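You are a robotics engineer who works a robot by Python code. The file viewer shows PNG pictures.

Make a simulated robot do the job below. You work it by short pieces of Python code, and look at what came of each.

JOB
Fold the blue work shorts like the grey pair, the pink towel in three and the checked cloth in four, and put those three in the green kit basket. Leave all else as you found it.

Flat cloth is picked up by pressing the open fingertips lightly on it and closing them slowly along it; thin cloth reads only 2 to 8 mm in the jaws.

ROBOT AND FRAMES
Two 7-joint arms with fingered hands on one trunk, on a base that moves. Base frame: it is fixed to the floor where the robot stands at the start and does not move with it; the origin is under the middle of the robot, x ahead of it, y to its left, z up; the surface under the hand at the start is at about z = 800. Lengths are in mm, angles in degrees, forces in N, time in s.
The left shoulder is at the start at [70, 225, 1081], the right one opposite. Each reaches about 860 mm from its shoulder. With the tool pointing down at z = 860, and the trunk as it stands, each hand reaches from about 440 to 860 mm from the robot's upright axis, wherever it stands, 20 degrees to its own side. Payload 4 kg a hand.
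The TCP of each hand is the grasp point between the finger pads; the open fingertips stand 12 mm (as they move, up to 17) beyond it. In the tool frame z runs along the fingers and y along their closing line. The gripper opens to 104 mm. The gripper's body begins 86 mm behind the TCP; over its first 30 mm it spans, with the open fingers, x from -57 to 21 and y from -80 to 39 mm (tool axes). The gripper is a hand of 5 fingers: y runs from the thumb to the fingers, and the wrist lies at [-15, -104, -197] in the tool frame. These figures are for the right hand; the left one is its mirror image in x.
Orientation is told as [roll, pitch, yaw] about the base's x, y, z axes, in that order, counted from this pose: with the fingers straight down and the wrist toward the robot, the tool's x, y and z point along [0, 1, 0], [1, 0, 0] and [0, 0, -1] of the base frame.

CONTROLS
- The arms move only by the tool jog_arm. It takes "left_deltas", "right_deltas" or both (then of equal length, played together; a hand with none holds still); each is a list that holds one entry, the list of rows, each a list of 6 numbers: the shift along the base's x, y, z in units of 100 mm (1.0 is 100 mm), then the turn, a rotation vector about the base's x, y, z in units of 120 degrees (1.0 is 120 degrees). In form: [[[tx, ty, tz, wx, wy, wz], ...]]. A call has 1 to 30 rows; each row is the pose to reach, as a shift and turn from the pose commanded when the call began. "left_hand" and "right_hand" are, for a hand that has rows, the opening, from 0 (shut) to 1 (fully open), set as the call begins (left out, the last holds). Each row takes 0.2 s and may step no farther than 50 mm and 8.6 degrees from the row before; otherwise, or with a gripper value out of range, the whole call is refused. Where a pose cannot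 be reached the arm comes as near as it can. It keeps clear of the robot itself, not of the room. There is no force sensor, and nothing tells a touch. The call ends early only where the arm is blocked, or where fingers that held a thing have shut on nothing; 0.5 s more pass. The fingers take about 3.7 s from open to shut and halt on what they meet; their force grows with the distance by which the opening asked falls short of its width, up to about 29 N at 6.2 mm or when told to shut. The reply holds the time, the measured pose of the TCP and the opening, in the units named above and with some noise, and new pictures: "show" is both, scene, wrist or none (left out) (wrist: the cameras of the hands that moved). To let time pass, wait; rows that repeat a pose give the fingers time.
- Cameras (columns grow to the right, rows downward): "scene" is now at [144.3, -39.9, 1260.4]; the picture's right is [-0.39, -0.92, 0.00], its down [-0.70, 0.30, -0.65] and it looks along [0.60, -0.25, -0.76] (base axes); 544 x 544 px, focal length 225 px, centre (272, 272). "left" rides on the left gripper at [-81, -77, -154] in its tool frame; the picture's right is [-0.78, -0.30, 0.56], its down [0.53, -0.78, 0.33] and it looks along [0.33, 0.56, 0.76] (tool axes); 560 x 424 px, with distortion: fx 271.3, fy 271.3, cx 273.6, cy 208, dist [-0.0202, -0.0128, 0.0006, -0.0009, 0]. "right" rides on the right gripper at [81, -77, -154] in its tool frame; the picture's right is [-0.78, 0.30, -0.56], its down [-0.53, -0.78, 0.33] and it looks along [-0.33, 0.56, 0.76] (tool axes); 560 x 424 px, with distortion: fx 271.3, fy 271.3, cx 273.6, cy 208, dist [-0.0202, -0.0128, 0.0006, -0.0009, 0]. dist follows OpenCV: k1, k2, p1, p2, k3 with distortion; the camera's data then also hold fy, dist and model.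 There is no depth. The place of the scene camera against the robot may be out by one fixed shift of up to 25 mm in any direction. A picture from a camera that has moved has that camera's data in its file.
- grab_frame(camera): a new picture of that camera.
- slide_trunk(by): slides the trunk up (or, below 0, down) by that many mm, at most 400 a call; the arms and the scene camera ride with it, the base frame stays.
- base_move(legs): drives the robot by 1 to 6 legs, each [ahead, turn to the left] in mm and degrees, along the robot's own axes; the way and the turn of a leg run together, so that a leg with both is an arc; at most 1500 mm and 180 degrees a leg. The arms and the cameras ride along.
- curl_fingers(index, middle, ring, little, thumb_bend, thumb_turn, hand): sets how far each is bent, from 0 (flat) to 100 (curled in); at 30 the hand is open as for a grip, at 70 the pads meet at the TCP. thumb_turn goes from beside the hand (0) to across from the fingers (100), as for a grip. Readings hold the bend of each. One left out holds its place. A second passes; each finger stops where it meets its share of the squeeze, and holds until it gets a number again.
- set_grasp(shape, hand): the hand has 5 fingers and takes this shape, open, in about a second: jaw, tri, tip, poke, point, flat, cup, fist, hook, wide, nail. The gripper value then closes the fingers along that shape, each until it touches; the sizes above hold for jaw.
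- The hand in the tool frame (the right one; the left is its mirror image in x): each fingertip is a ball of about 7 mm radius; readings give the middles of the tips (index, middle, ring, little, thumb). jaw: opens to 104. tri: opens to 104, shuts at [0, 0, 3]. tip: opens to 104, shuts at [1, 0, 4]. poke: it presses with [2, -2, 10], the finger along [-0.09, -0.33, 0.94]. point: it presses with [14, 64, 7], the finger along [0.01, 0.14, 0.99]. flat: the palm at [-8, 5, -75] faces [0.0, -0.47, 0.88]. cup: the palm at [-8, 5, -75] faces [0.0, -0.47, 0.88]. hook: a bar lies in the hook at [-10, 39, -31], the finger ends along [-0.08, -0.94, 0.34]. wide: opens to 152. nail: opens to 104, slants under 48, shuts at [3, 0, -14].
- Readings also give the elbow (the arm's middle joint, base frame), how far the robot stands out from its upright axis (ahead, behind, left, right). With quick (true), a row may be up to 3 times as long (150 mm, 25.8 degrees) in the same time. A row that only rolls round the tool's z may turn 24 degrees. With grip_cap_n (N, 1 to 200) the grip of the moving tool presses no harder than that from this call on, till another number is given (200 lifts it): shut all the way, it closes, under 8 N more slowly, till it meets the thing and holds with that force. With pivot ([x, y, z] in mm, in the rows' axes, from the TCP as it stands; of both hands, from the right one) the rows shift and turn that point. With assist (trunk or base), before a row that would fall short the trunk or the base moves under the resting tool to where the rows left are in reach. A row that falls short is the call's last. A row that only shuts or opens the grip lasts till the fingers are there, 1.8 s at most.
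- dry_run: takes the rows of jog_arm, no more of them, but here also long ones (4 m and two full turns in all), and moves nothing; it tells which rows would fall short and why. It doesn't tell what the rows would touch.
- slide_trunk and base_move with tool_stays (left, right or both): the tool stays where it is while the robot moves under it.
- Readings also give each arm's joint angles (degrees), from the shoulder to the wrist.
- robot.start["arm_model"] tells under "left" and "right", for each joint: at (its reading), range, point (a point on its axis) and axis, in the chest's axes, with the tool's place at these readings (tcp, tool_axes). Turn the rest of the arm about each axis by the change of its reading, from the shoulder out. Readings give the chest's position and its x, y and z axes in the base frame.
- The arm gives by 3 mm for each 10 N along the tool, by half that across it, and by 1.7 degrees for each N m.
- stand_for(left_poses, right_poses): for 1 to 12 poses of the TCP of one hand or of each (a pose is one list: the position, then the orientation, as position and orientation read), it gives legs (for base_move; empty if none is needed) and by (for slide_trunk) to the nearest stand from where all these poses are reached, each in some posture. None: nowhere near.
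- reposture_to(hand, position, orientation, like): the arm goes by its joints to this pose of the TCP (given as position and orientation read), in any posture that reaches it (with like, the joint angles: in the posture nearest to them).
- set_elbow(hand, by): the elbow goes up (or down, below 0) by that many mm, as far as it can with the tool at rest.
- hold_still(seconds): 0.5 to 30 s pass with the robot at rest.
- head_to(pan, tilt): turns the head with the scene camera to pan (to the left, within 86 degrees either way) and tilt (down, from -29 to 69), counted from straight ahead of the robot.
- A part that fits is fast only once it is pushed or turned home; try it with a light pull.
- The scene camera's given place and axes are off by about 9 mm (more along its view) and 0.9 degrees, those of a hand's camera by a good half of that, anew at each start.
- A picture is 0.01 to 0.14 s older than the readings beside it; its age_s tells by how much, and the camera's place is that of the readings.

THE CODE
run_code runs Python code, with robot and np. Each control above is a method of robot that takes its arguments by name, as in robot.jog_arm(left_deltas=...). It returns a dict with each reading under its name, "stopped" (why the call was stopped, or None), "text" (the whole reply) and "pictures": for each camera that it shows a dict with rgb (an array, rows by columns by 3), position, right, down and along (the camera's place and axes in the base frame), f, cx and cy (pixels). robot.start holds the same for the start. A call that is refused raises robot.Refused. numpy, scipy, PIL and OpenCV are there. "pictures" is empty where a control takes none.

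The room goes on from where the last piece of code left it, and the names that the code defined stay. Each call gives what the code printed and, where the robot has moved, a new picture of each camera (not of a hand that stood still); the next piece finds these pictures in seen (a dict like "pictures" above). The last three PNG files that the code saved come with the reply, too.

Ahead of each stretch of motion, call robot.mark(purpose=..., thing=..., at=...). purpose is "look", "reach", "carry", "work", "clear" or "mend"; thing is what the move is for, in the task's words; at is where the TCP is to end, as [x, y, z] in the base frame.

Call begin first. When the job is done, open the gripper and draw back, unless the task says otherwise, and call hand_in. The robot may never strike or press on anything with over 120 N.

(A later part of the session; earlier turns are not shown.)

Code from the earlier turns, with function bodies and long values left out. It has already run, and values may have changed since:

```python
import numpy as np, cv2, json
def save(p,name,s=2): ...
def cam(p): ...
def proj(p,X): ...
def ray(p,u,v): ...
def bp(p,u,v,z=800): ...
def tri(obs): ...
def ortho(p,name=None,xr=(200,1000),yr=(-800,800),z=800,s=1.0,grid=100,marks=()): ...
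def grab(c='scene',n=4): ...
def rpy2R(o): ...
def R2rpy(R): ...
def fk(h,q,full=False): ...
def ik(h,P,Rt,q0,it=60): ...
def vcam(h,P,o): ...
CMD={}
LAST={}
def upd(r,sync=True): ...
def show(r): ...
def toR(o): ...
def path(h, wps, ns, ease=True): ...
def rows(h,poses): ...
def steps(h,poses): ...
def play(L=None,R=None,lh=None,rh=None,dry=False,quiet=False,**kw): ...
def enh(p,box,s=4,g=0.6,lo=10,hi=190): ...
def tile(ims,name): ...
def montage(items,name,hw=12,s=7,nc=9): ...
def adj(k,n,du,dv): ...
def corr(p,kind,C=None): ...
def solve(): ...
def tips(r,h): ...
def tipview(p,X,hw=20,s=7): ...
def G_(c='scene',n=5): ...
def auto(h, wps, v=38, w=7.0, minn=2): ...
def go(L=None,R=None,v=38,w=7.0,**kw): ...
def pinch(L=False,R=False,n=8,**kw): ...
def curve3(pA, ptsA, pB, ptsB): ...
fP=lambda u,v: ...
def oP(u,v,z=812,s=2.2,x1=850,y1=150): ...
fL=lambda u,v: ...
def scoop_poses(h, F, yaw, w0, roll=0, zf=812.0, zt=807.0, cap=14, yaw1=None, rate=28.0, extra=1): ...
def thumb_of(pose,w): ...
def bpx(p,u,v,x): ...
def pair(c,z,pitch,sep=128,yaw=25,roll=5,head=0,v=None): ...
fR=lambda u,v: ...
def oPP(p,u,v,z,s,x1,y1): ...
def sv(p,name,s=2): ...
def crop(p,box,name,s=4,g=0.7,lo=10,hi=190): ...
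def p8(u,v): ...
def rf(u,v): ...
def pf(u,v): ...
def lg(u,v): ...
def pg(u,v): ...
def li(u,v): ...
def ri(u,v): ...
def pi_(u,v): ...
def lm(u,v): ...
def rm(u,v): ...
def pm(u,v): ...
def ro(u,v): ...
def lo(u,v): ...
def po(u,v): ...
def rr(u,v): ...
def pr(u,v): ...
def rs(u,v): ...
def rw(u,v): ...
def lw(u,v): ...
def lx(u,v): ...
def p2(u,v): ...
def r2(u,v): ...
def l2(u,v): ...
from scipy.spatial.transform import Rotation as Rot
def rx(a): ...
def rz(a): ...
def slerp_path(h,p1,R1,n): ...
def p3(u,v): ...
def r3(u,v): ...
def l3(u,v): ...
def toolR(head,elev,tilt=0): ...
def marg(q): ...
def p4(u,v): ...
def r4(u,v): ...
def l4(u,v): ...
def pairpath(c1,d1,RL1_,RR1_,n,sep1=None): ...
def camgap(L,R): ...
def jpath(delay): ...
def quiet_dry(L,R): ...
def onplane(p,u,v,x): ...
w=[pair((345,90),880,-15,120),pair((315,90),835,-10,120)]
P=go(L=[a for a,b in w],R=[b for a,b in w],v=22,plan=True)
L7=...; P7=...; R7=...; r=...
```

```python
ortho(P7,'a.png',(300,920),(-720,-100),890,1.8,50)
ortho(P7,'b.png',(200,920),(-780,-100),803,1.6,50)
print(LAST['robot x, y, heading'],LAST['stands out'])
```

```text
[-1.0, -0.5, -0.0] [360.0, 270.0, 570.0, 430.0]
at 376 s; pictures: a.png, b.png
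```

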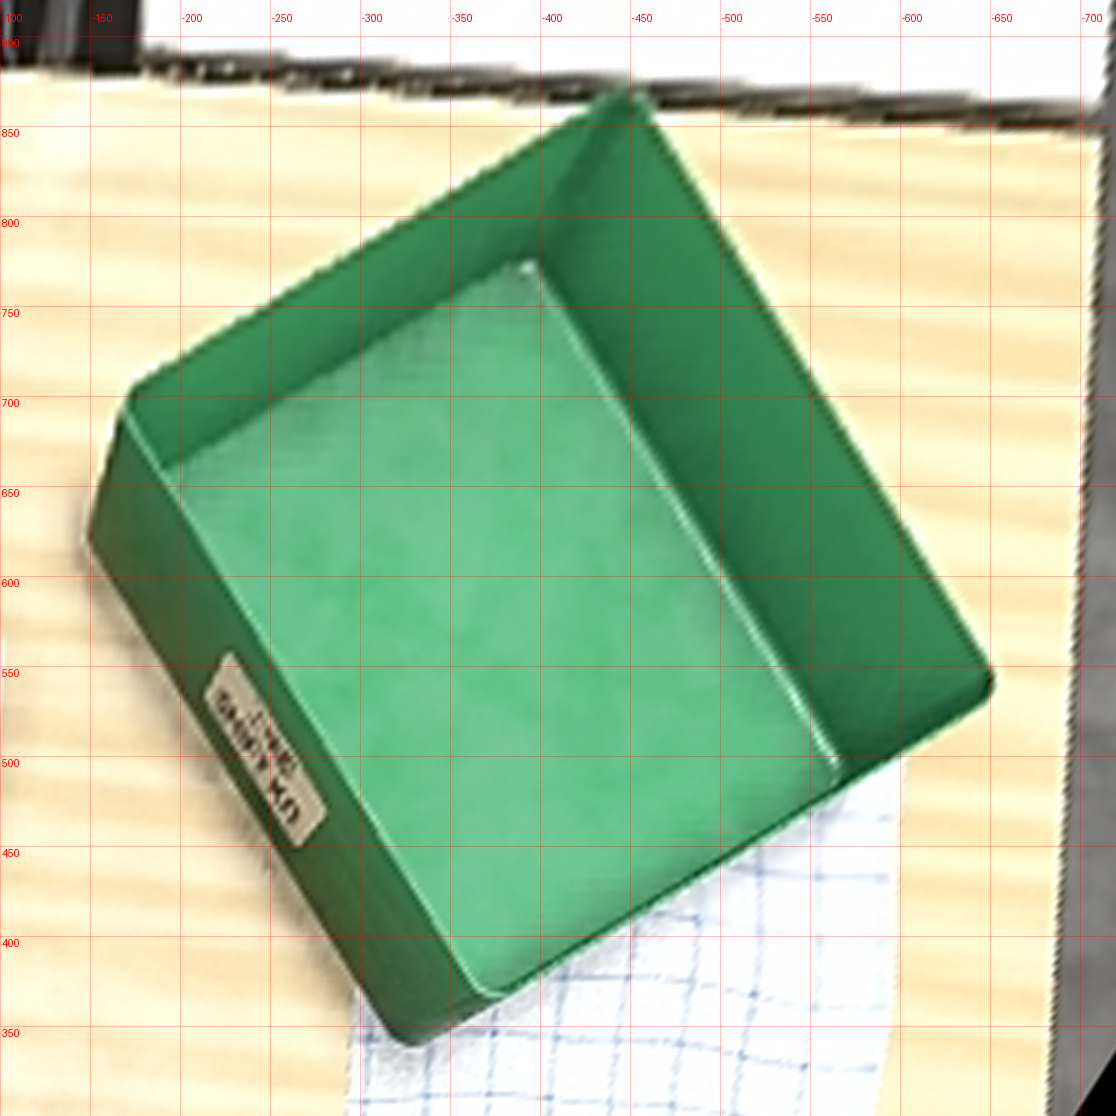

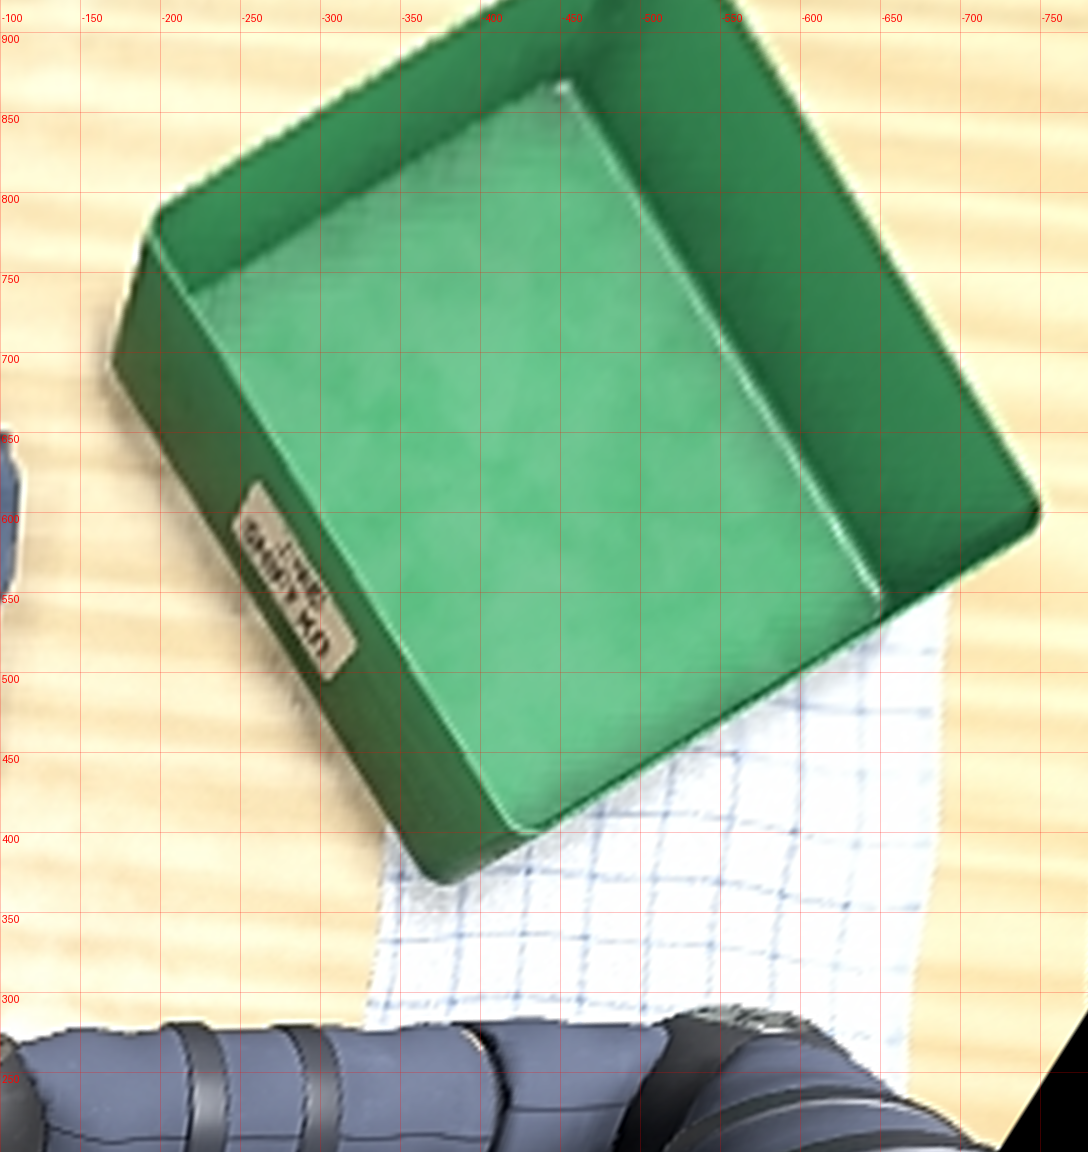

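```python
HB=-57.5
EU=np.array([np.cos(np.radians(HB)),np.sin(np.radians(HB))]); EV=np.array([-EU[1],EU[0]])
BC=np.array([618,-411.]); print(BC@EU,BC@EV)
def uv(u,v): return EU*u+EV*v
def pairb(u,v,z,pitch,sep=120,yl=-25,yr=25,roll=5):
    c=uv(u,v); return ([*(c+EV*sep/2),z],[-roll,pitch,HB+yl]),([*(c-EV*sep/2),z],[roll,pitch,HB+yr])
def reach(wp,bx,by,hd,zc):
    out=[]
    for h,(p,o),seed in (('left',wp[0],[55,40,-65,85,50,-40,20]),('right',wp[1],[55,25,-65,85,30,-50,40])):
        Q=rz(hd); q,e=ik(h,Q.T@(np.array(p)-[bx,by,zc]),Q.T@rpy2R(o),seed); out.append((round(e),int(q[3])))
    return out
for adv,hd in [(0,-42),(45,-38),(45,-45),(70,-42)]:
    a=np.radians(hd); bx,by=adv*np.sin(a)/a,adv*(1-np.cos(a))/a
    for zc in (1191,):
        print(adv,hd,zc,[reach(pairb(*w,yl=-18,yr=32),bx,by,hd,zc) for w in [(680,360,1340,-55),(560,360,1200,-45),(770,360,1000,-50),(595,360,826,-5)]])
```

```text
678.6850421874332 300.38577448181877
0 -42 1191 [[(0, 58), (0, 68)], [(0, 94), (0, 96)], [(13, 19), (0, 41)], [(0, 60), (0, 55)]]
45 -38 1191 [[(0, 68), (0, 86)], [(0, 102), (0, 110)], [(0, 35), (0, 67)], [(0, 70), (0, 75)]]
45 -45 1191 [[(0, 76), (0, 78)], [(0, 107), (0, 104)], [(0, 50), (0, 57)], [(0, 78), (0, 66)]]
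70 -42 1191 [[(0, 80), (0, 88)], [(0, 110), (0, 112)], [(0, 55), (0, 70)], [(0, 81), (0, 78)]]
at 376 s; pictures: none, as the robot has not moved
```

```python
def pairr(c,z,pitch,head,yl,yr,sep=120,roll=5):
    n=np.array([-np.sin(np.radians(head)),np.cos(np.radians(head))]); c=np.array(c,float)
    return ([*(c+n*sep/2),z],[-roll,pitch,head+yl]),([*(c-n*sep/2),z],[roll,pitch,head+yr])
w=[pairr((450,100),985,-25,-2,-24,26),pairr((640,140),1215,-45,-8,-20,30),pairr((700,187),1360,-55,-12.5,-18,32)]
P=go(L=[a for a,b in w],R=[b for a,b in w],v=36,plan=True)
r=play(L=P['left'],R=P['right'],dry=True); print(camgap(P['left'],P['right']))
if 'every row is in reach' in r['text']:
    robot.mark(purpose="carry",thing="blue work shorts (to the green kit basket)",at=[669,-380,1360])
    r=play(L=P['left'],R=P['right']); print(r['left_fingertips'],r['right_fingertips'])
    P8=G_('scene',4); crop(P8,(110,40,340,300),'a.png',s=4,g=0.6)
```

```text
L steps [36.1  2.6]
R steps [35.3  2.6]
every row is in reach
left fingertips at the last pose, as now bent (base frame): [[714.0, 237.0, 1362.0], [722.0, 247.0, 1361.0], [728.0, 269.0, 1359.0], [730.0, 287.0, 1367.0], [708.0, 247.0, 1349.0]]
right fingertips at the last pose, as now bent (base frame): [[688.0, 137.0, 1361.0], [692.0, 121.0, 1358.0], [697.0, 104.0, 1359.0], [696.0, 85.0, 1367.0], [683.0, 130.0, 1349.0]]
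89.03067440373907
t 380.5 stopped None chest [0.5, 0.3, 1289.9] base [-1.0, -0.5, -0.0]
  left [712.0, 245.8, 1360.5] [-5.4, -54.5, -29.9] w 0.0 q [78.5, 54.4, -54.2, 83.5, 102.6, -25.3, -17.7] elb [274.0, 484.0, 1261.0]
  right [687.7, 128.8, 1357.7] [4.7, -54.7, 20.0] w 0.0 q [80.8, 5.1, -60.3, 85.1, 5.8, -54.8, 59.9] elb [398.0, -237.0, 1247.0]
[[-7.6, 5.5, 5.1], [5.8, 5.2, 5.8], [27.7, 0.0, -0.1], [43.4, 2.9, -12.3], [-1.7, -11.0, 2.8]] [[7.1, 3.0, 3.6], [-9.0, 0.7, 4.1], [-27.5, 0.1, -0.9], [-43.7, 2.5, -11.9], [1.7, -10.5, 3.1]]
at 381 s; pictures: scene, right, left, a.png
```

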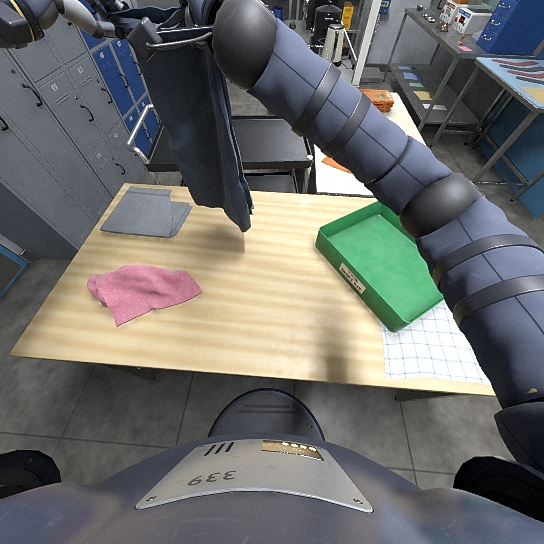

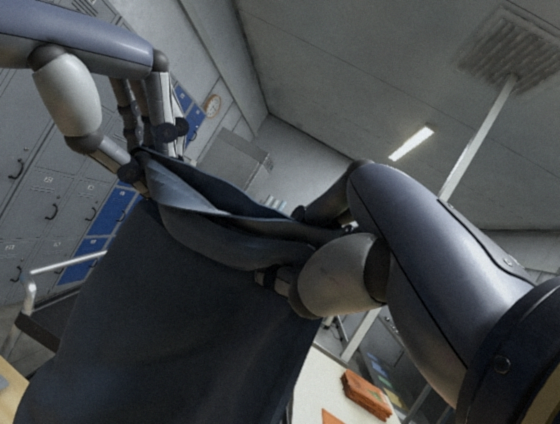

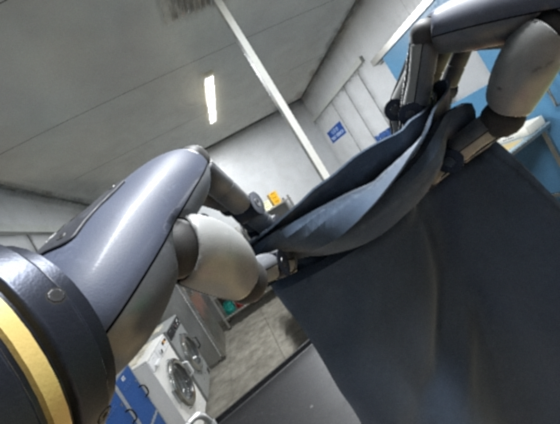

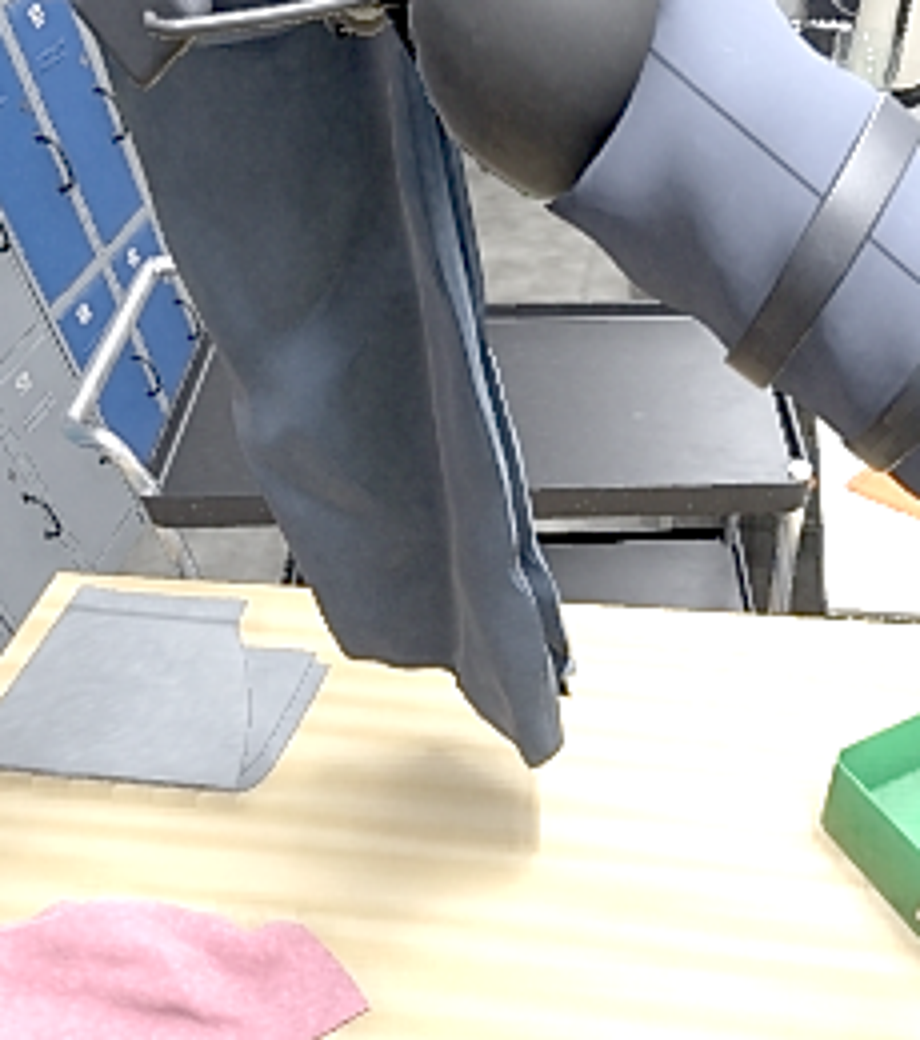

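```python
r=robot.base_move(legs=[[45,-45]]); upd(r,sync=True); show(r); print(r['stopped'],r['robot x, y, heading'])
r=robot.hold_still(seconds=1.5); upd(r,sync=True)
P9=G_('scene',8); crop(P9,(110,40,400,330),'a.png',s=3.5,g=0.6)
ortho(P9,'b.png',(300,920),(-720,-100),890,1.6,50)
```

```text
t 386.2 stopped None chest [40.7, -17.7, 1290.0] base [37.5, -20.4, -45.6]
  left [712.4, -357.9, 1360.8] [-5.5, -54.6, -75.8] w 0.0 q [78.5, 54.4, -54.2, 83.5, 102.4, -25.2, -17.5] elb [578.0, 123.1, 1260.0]
  right [611.3, -421.7, 1359.3] [4.7, -55.1, -26.0] w 0.0 q [80.7, 5.1, -60.2, 85.1, 5.4, -54.7, 59.9] elb [147.0, -467.0, 1246.0]
None [37.5, -20.4, -45.6]
at 388 s; pictures: scene, right, left, a.png, b.png
```

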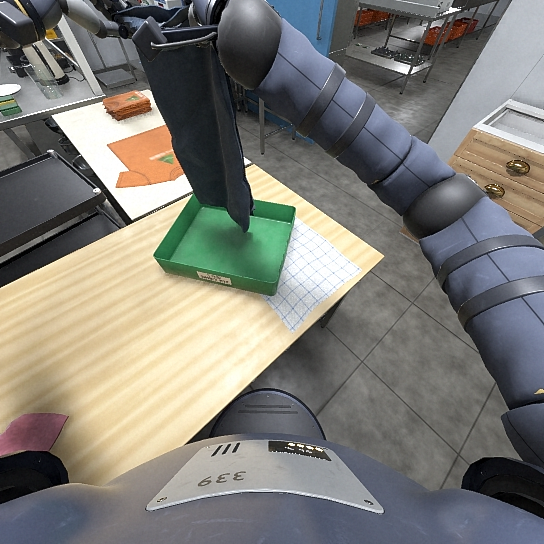

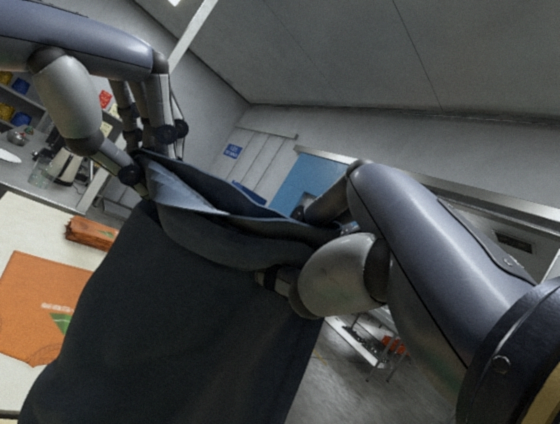

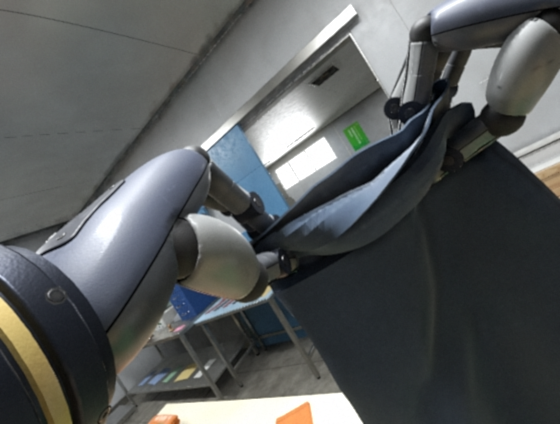

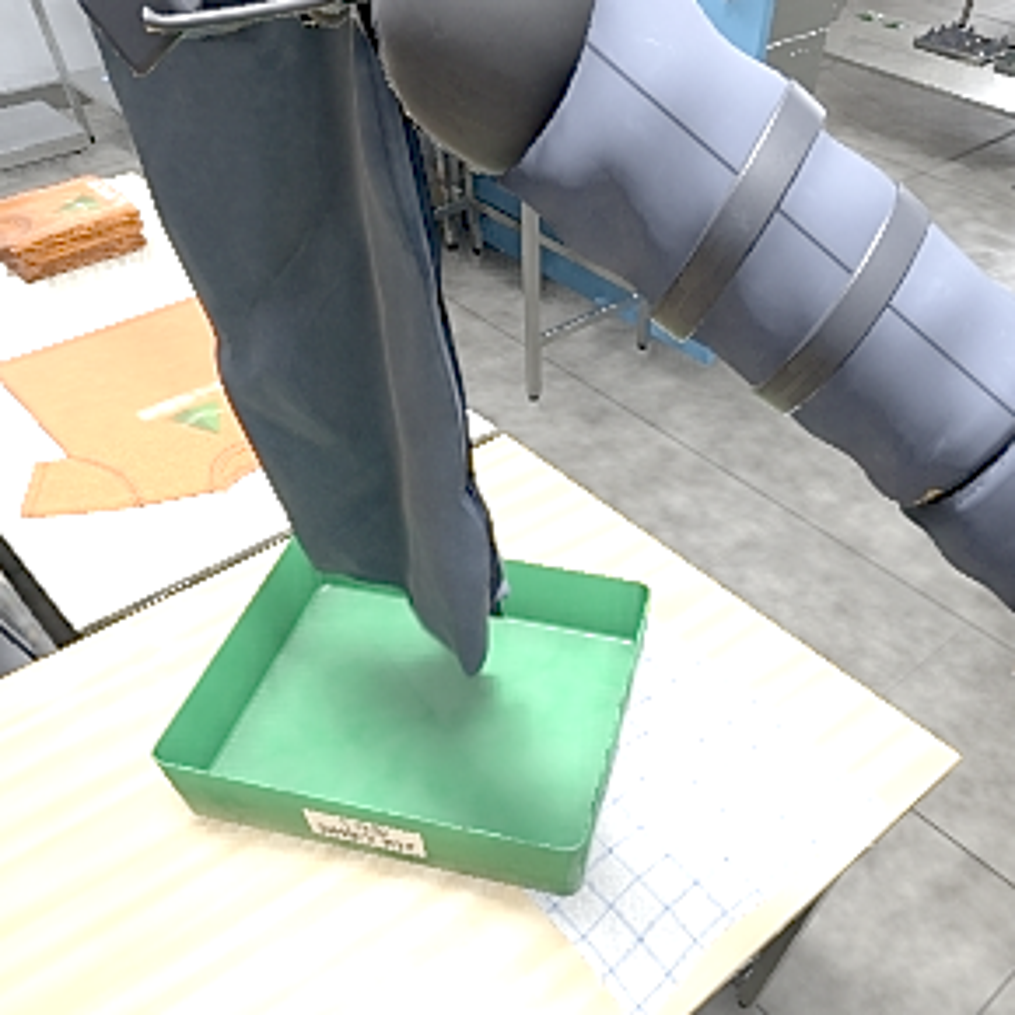

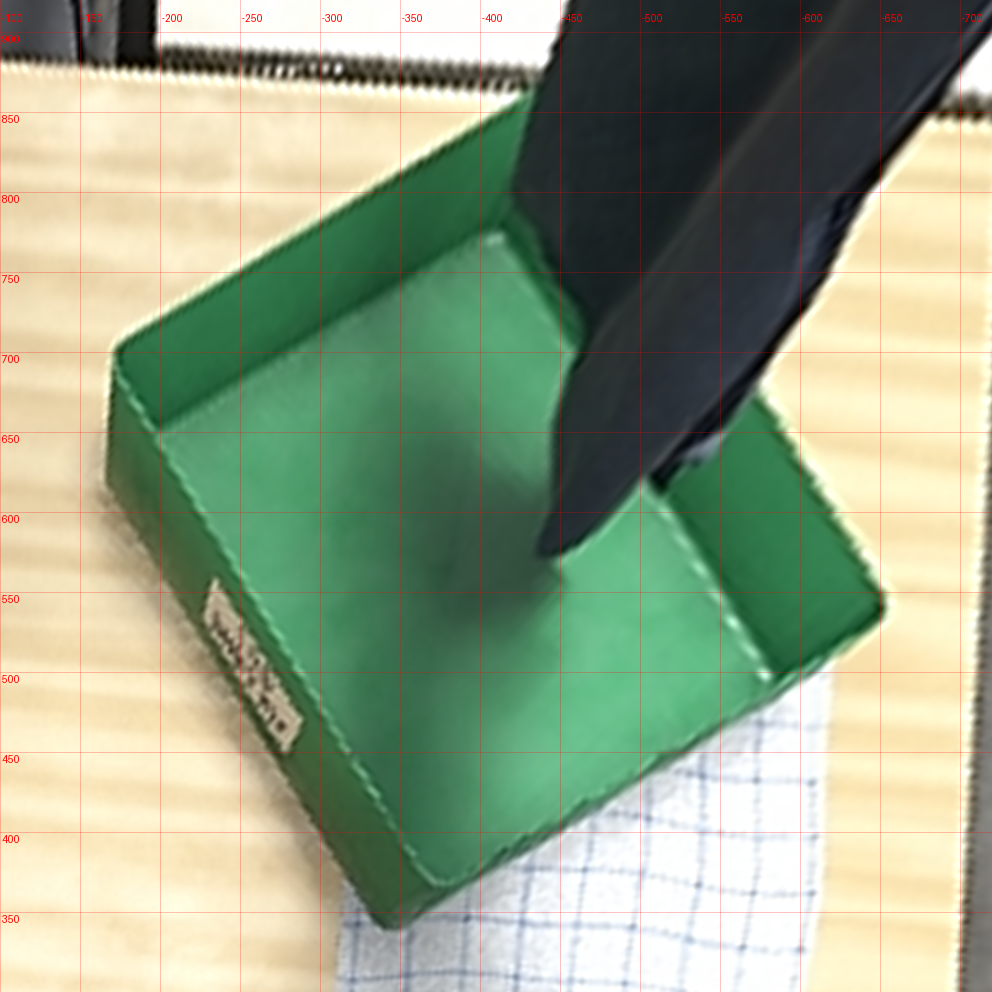

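```python
def pairt(u,v,z,pitch,tilt=0,dh=0,yl=-25,yr=25,sep=120,roll=5):
    hd=HB+dh; eu=np.array([np.cos(np.radians(hd)),np.sin(np.radians(hd)),0]); ev=np.array([-eu[1],eu[0],0]); c=np.array([*uv(u,v),z])
    Q=Rot.from_rotvec(eu*np.radians(-tilt)).as_matrix()   # tilt>0: right hand higher
    return (list(c+Q@ev*sep/2),list(R2rpy(Q@rpy2R([-roll,pitch,hd+yl])))),(list(c-Q@ev*sep/2),list(R2rpy(Q@rpy2R([roll,pitch,hd+yr]))))
print(pairt(680,330,1260,-45,10))
robot.mark(purpose="carry",thing="blue work shorts (into the green kit basket)",at=[*uv(660,330),1250])
r=robot.slide_trunk(by=-100); upd(r,sync=True); print(r['stopped'],CMD['left'][0],CMD['right'][0])
w=[pairt(660,325,1255,-45,10)]
P=go(L=[a for a,b in w],R=[b for a,b in w],v=14,w=3,plan=True)
r=play(L=P['left'],R=P['right'],dry=True)
if 'every row is in reach' in r['text']:
    r=play(L=P['left'],R=P['right']); r=robot.hold_still(seconds=1.0)
    P9=G_('scene',8); crop(P9,(110,40,400,330),'a.png',s=3.5,g=0.6)
```

```text
(([np.float64(693.5176168737348), np.float64(-364.449103198888), np.float64(1249.581109339984)], [np.float64(-18.722939567791393), np.float64(-48.439584789718054), np.float64(-72.48260557576525)]), ([np.float64(593.8482047144503), np.float64(-427.945521597733), np.float64(1270.418890660016)], [np.float64(-6.877731692597774), np.float64(-40.12608979145186), np.float64(-24.442997459180145)]))
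None [ 712.3 -356.9 1262.2] [ 611.4 -420.6 1260.8]
L steps [7.4 2.4]
R steps [6.5 3.5]
every row is in reach
left fingertips at the last pose, as now bent (base frame): [[673.0, -358.0, 1245.0], [685.0, -358.0, 1242.0], [706.0, -349.0, 1237.0], [722.0, -340.0, 1243.0], [673.0, -346.0, 1234.0]]
right fingertips at the last pose, as now bent (base frame): [[586.0, -410.0, 1263.0], [577.0, -424.0, 1263.0], [565.0, -438.0, 1267.0], [553.0, -448.0, 1279.0], [573.0, -410.0, 1255.0]]
t 391.4 stopped None chest [40.9, -17.0, 1189.2] base [37.5, -20.4, -45.6]
  left [678.8, -350.6, 1244.0] [-18.9, -48.4, -72.1] w 0.0 q [76.7, 54.7, -51.8, 84.5, 110.2, -33.2, -15.6] elb [577.0, 126.0, 1154.0]
  right [579.0, -413.8, 1263.5] [-6.7, -40.1, -24.5] w 0.0 q [89.6, 2.5, -60.4, 84.4, 20.3, -75.2, 49.4] elb [159.0, -459.0, 1197.0]
at 392 s; pictures: scene, right, left, a.png
```

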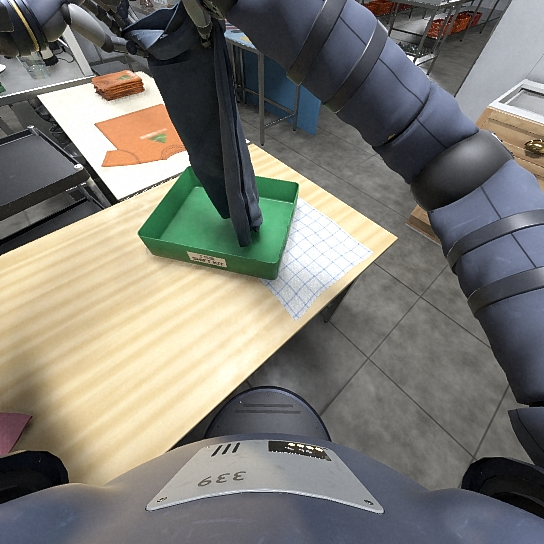

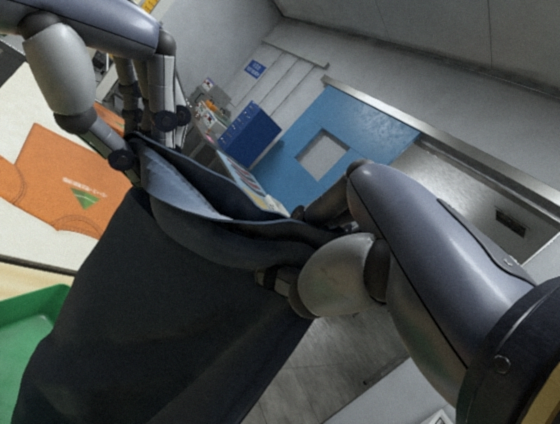

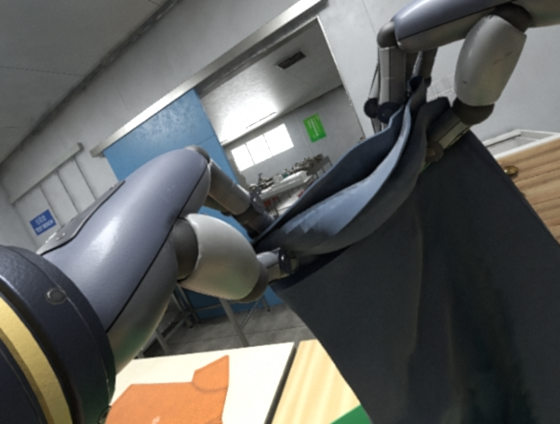

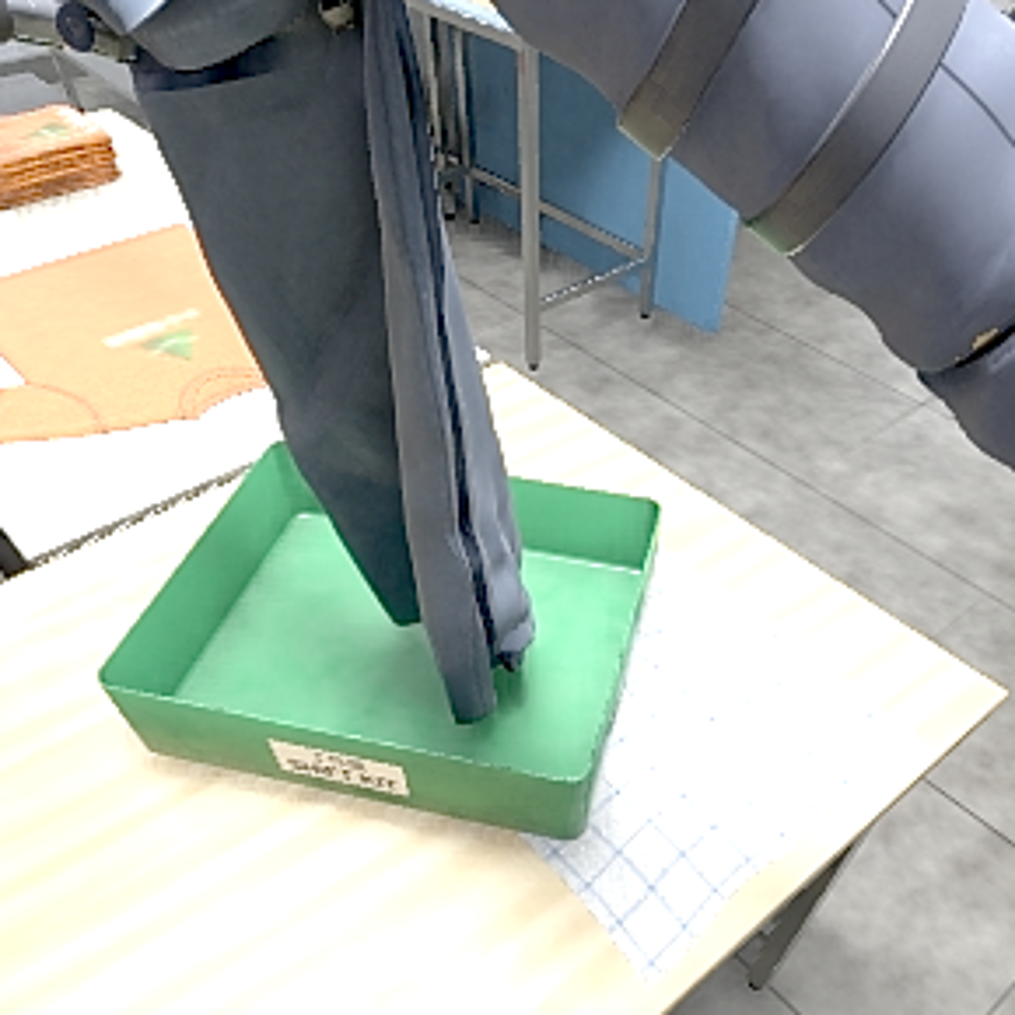

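```python
import inspect
print(CMD)
p=G_('scene',4)
crop(p,(0,0,544,544),'s.png',2)
```

```text
{'left': (array([ 678.55466748, -350.26777232, 1244.58110934]), array([[ 0.97545592,  0.19968313, -0.09280296],
       [ 0.05602108, -0.63264421, -0.77241371],
       [-0.21294925,  0.74825661, -0.628303  ]])), 'right': (array([ 578.88525532, -413.76419072, 1265.41889066]), array([[ 0.48106921,  0.696097  ,  0.53293656],
       [ 0.87188777, -0.31639369, -0.37377367],
       [-0.09156496,  0.64447187, -0.75912572]]))}
at 395 s; pictures: s.png
```

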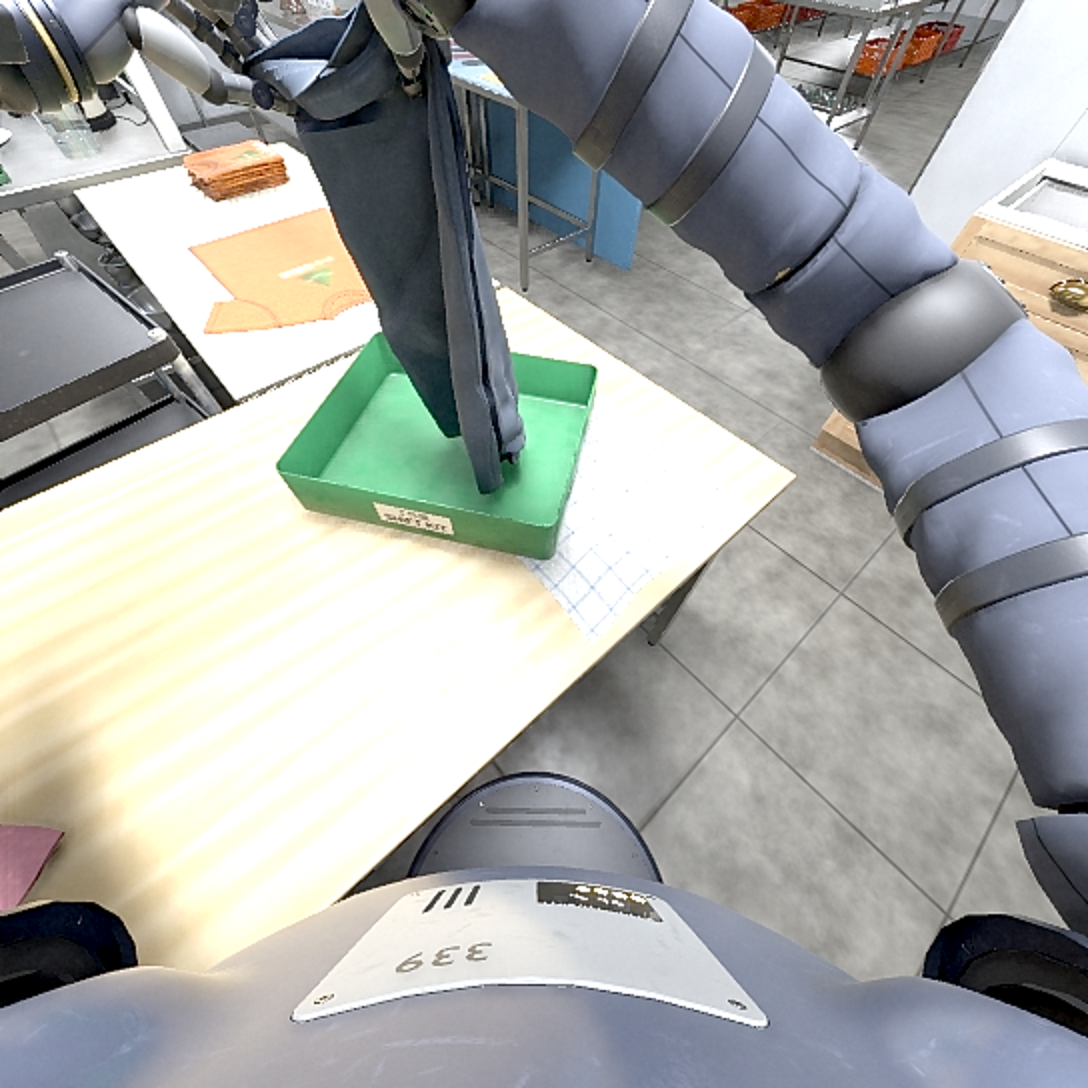

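```python
w=[pairt(660,335,1255,-45,tilt=-12,yl=-22,yr=28)]
P=go(L=[a for a,b in w],R=[b for a,b in w],v=15,w=4,plan=True)
print(len(P['left']),camgap(P['left'],P['right']))
play(P['left'],P['right'],dry=True)
```

```text
6 137.78657581901209
L steps [4.8 4.3]
R steps [4.8 4.3]
every row is in reach
left fingertips at the last pose, as now bent (base frame): [[681.0, -353.0, 1265.0], [694.0, -352.0, 1266.0], [715.0, -342.0, 1270.0], [727.0, -334.0, 1282.0], [685.0, -339.0, 1257.0]]
right fingertips at the last pose, as now bent (base frame): [[595.0, -404.0, 1243.0], [587.0, -418.0, 1238.0], [576.0, -432.0, 1235.0], [561.0, -445.0, 1240.0], [585.0, -402.0, 1232.0]]
at 395 s; pictures: scene
```

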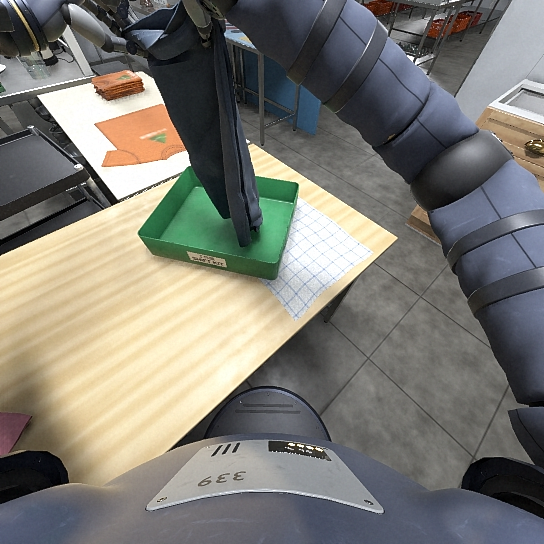

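```python
robot.mark(purpose='carry',thing='blue work shorts',at=[round(float(x)) for x in w[0][0][0]])
r=play(P['left'],P['right'])
robot.hold_still(seconds=0.5)
p=G_('scene',4)
crop(p,(60,0,360,300),'s.png',3)
```

```text
t 396.4 stopped None chest [40.9, -16.9, 1189.4] base [37.5, -20.4, -45.6]
  left [686.9, -345.6, 1266.2] [9.7, -39.4, -89.2] w 0.0 q [89.1, 53.3, -58.6, 84.4, 93.8, -43.9, -14.5] elb [580.0, 115.0, 1197.0]
  right [588.0, -408.1, 1241.0] [21.5, -49.7, -41.5] w 0.0 q [76.7, 5.8, -57.8, 92.2, 5.0, -63.0, 68.3] elb [141.0, -468.0, 1124.0]
at 397 s; pictures: scene, right, left, s.png
```

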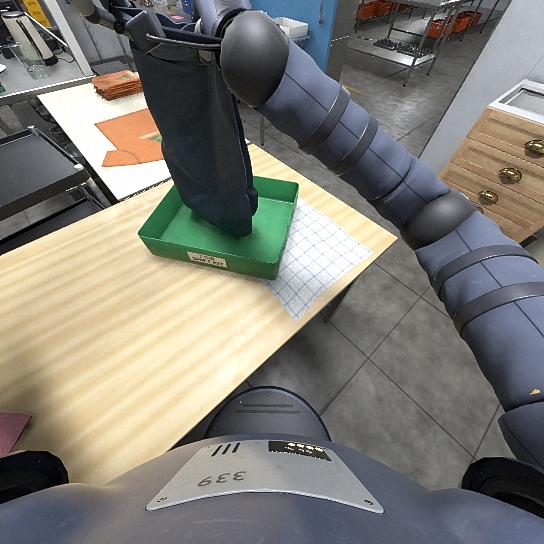

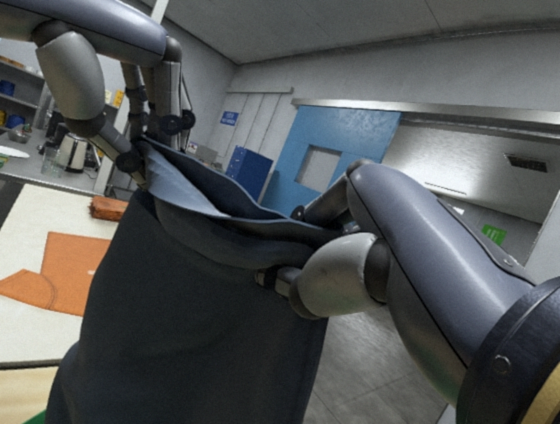

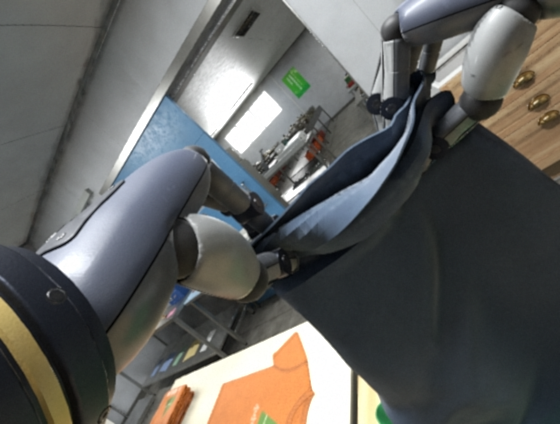

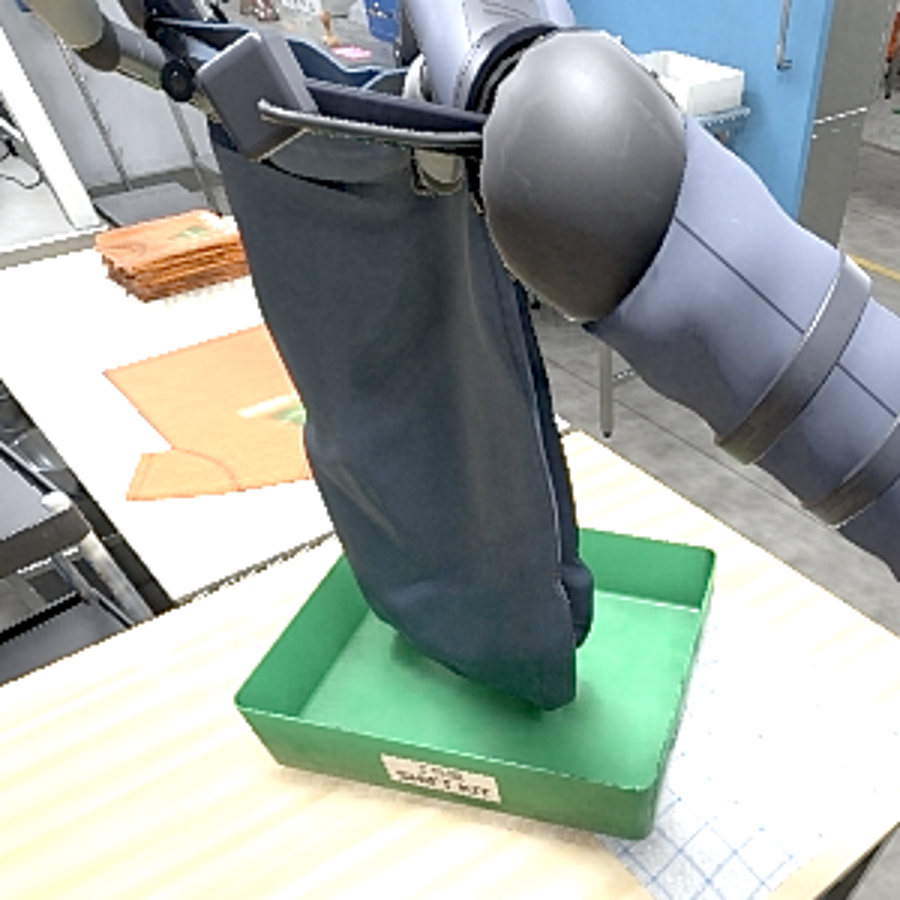

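```python
def UV(q): return np.round([q[:2]@EU[:2],q[:2]@EV[:2],q[2]])
crop(p,(160,160,290,260),'s.png',8,g=0.6,lo=5,hi=160)
for nm,(a,b) in dict(outer=(60+548/3,710/3),outer2=(60+578/3,700/3),back=(60+585/3,645/3),inner=(60+385/3,622/3),mid=(60+470/3,680/3),crotch=(60+305/3,440/3)).items():
    print(nm,[UV(bp(p,a,b,z)) for z in (804,820,840,860,900,1000)])
pl=G_('left',3); pr=G_('right',3)
crop(pl,(0,0,560,424),'l.png',2,g=0.6,lo=5,hi=160);crop(pr,(0,0,560,424),'r.png',2,g=0.6,lo=5,hi=160)
```

```text
outer [array([646., 243., 804.]), array([633., 238., 820.]), array([617., 231., 840.]), array([600., 224., 860.]), array([567., 211., 900.]), array([ 485.,  177., 1000.])]
outer2 [array([668., 216., 804.]), array([654., 211., 820.]), array([637., 205., 840.]), array([619., 199., 860.]), array([585., 188., 900.]), array([ 498.,  159., 1000.])]
back [array([752., 230., 804.]), array([735., 225., 820.]), array([715., 218., 840.]), array([695., 212., 860.]), array([654., 199., 900.]), array([ 553.,  168., 1000.])]
inner [array([734., 470., 804.]), array([718., 458., 820.]), array([699., 443., 840.]), array([679., 428., 860.]), array([640., 398., 900.]), array([ 542.,  323., 1000.])]
mid [array([669., 340., 804.]), array([655., 332., 820.]), array([638., 322., 840.]), array([620., 311., 860.]), array([586., 291., 900.]), array([ 499.,  240., 1000.])]
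crotch [array([1072.,  744.,  804.]), array([1047.,  725.,  820.]), array([1015.,  700.,  840.]), array([983., 675., 860.]), array([920., 625., 900.]), array([ 761.,  501., 1000.])]
at 399 s; pictures: s.png, l.png, r.png
```

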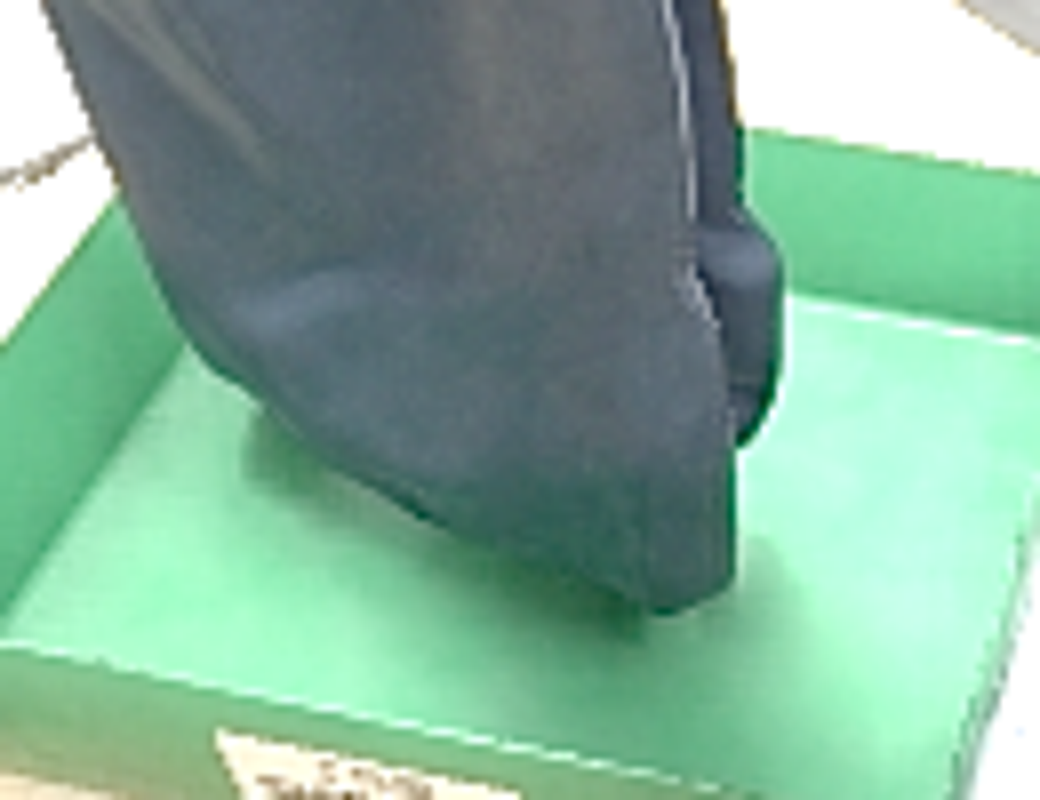

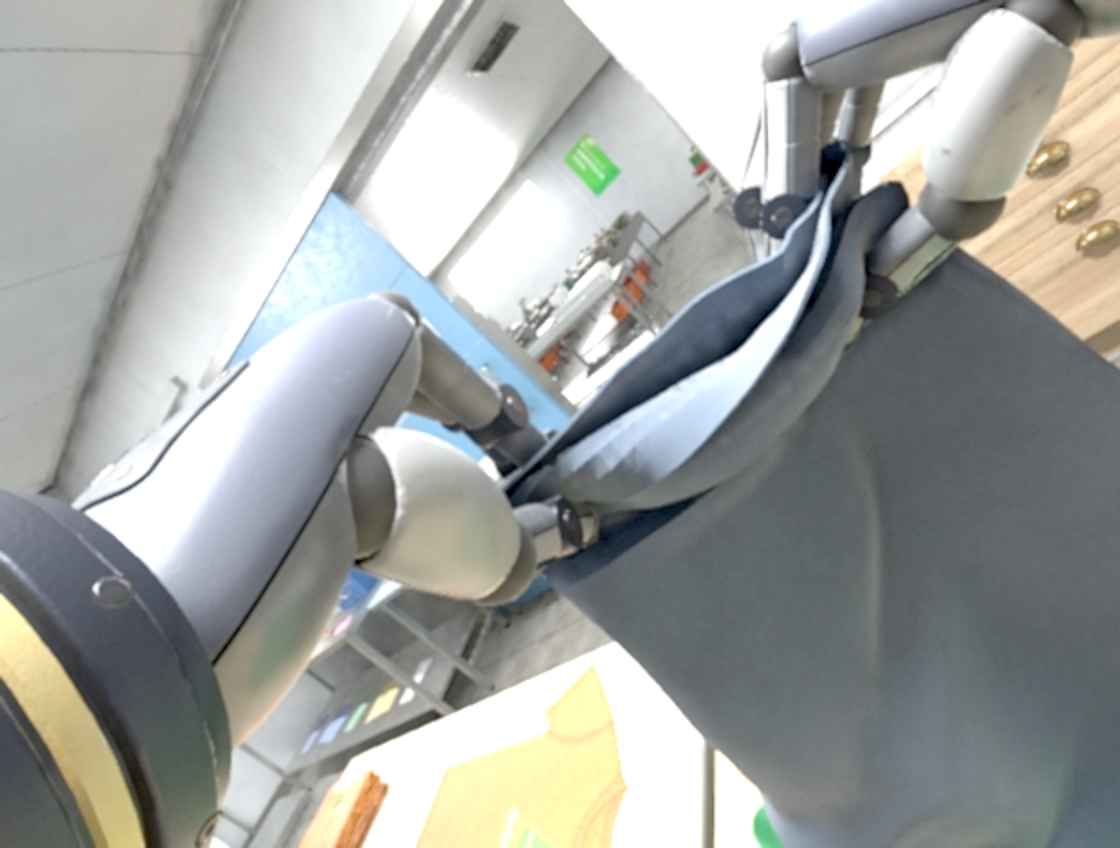

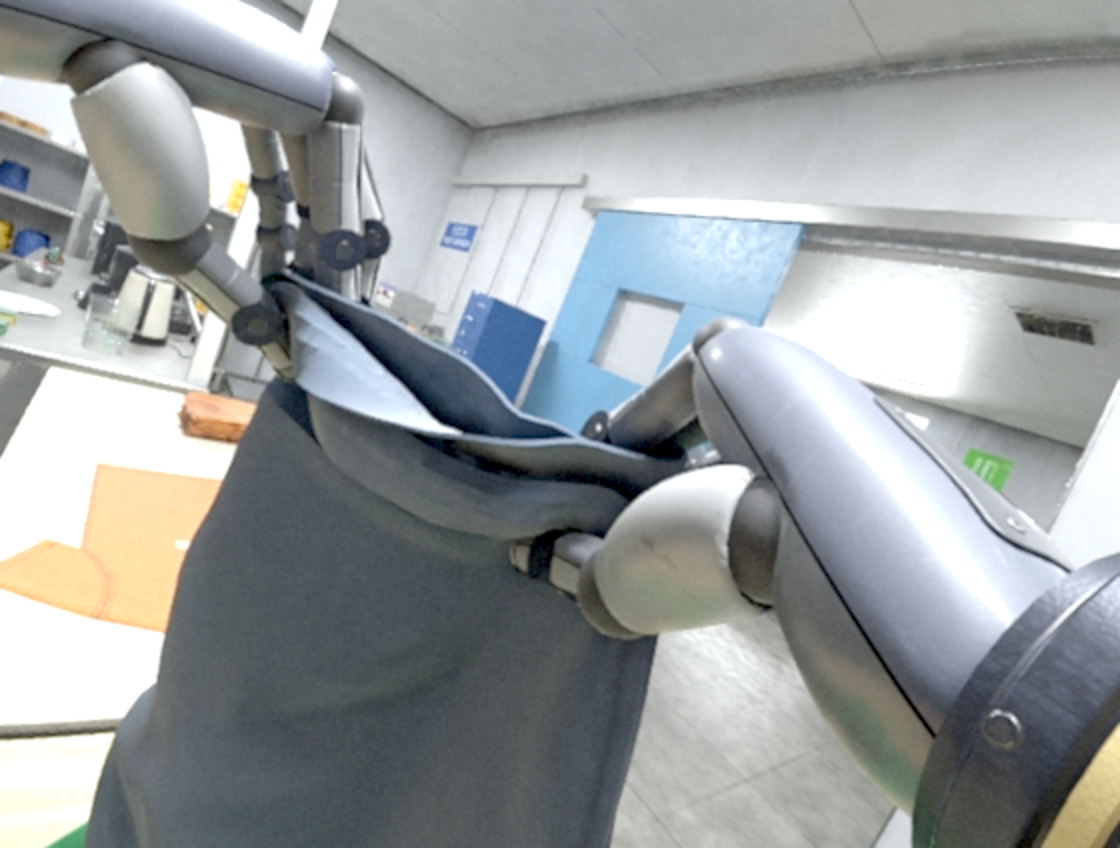

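```python
w=[pairt(595,265,1262,-45,tilt=-12,dh=18,yl=-22,yr=28),
   pairt(640,280,1195,-45,tilt=-9,dh=14,yl=-22,yr=28),
   pairt(730,312,1100,-50,tilt=-4,dh=6,yl=-20,yr=30),
   pairt(810,332,1005,-55,tilt=0,dh=0,yl=-20,yr=30),
   pairt(750,332,930,-42,tilt=0,dh=0,yl=-20,yr=30),
   pairt(640,332,835,-18,tilt=0,dh=0,yl=-20,yr=30)]
P=go(L=[a for a,b in w],R=[b for a,b in w],v=25,w=5,plan=True)
print(len(P['left']),camgap(P['left'],P['right']))
play(P['left'],P['right'],dry=True)
```

```text
31 101.95923711032037
L steps [34.4  4.1]
R steps [28.4  4.1]
every row is in reach
left fingertips at the last pose, as now bent (base frame): [[669.0, -337.0, 831.0], [682.0, -335.0, 829.0], [702.0, -324.0, 831.0], [718.0, -319.0, 842.0], [669.0, -321.0, 828.0]]
right fingertips at the last pose, as now bent (base frame): [[580.0, -389.0, 832.0], [571.0, -403.0, 830.0], [561.0, -418.0, 832.0], [552.0, -432.0, 842.0], [565.0, -387.0, 828.0]]
at 399 s; pictures: scene
```

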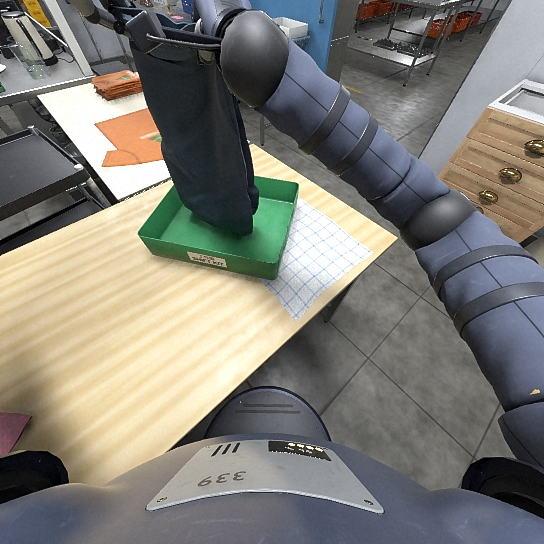

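```python
robot.mark(purpose='carry',thing='blue work shorts',at=[round(float(x)) for x in w[1][0][0]])
r=go(L=[a for a,b in w[:2]],R=[b for a,b in w[:2]],v=17,w=4)
p=G_('scene',4)
crop(p,(130,130,330,300),'s.png',5,g=0.6,lo=5,hi=170)
```

```text
t 401.4 stopped None chest [40.8, -17.1, 1189.8] base [37.5, -20.4, -45.6]
  left [620.5, -346.3, 1203.0] [6.1, -40.9, -72.9] w 0.0 q [85.5, 58.6, -67.0, 110.9, 47.9, -42.9, 40.3] elb [577.0, 144.0, 1183.0]
  right [539.9, -432.7, 1183.7] [17.1, -48.4, -24.2] w 0.0 q [69.7, 21.4, -57.1, 100.9, 21.0, -45.3, 56.9] elb [59.0, -510.0, 1091.0]
at 401 s; pictures: scene, right, left, s.png
```

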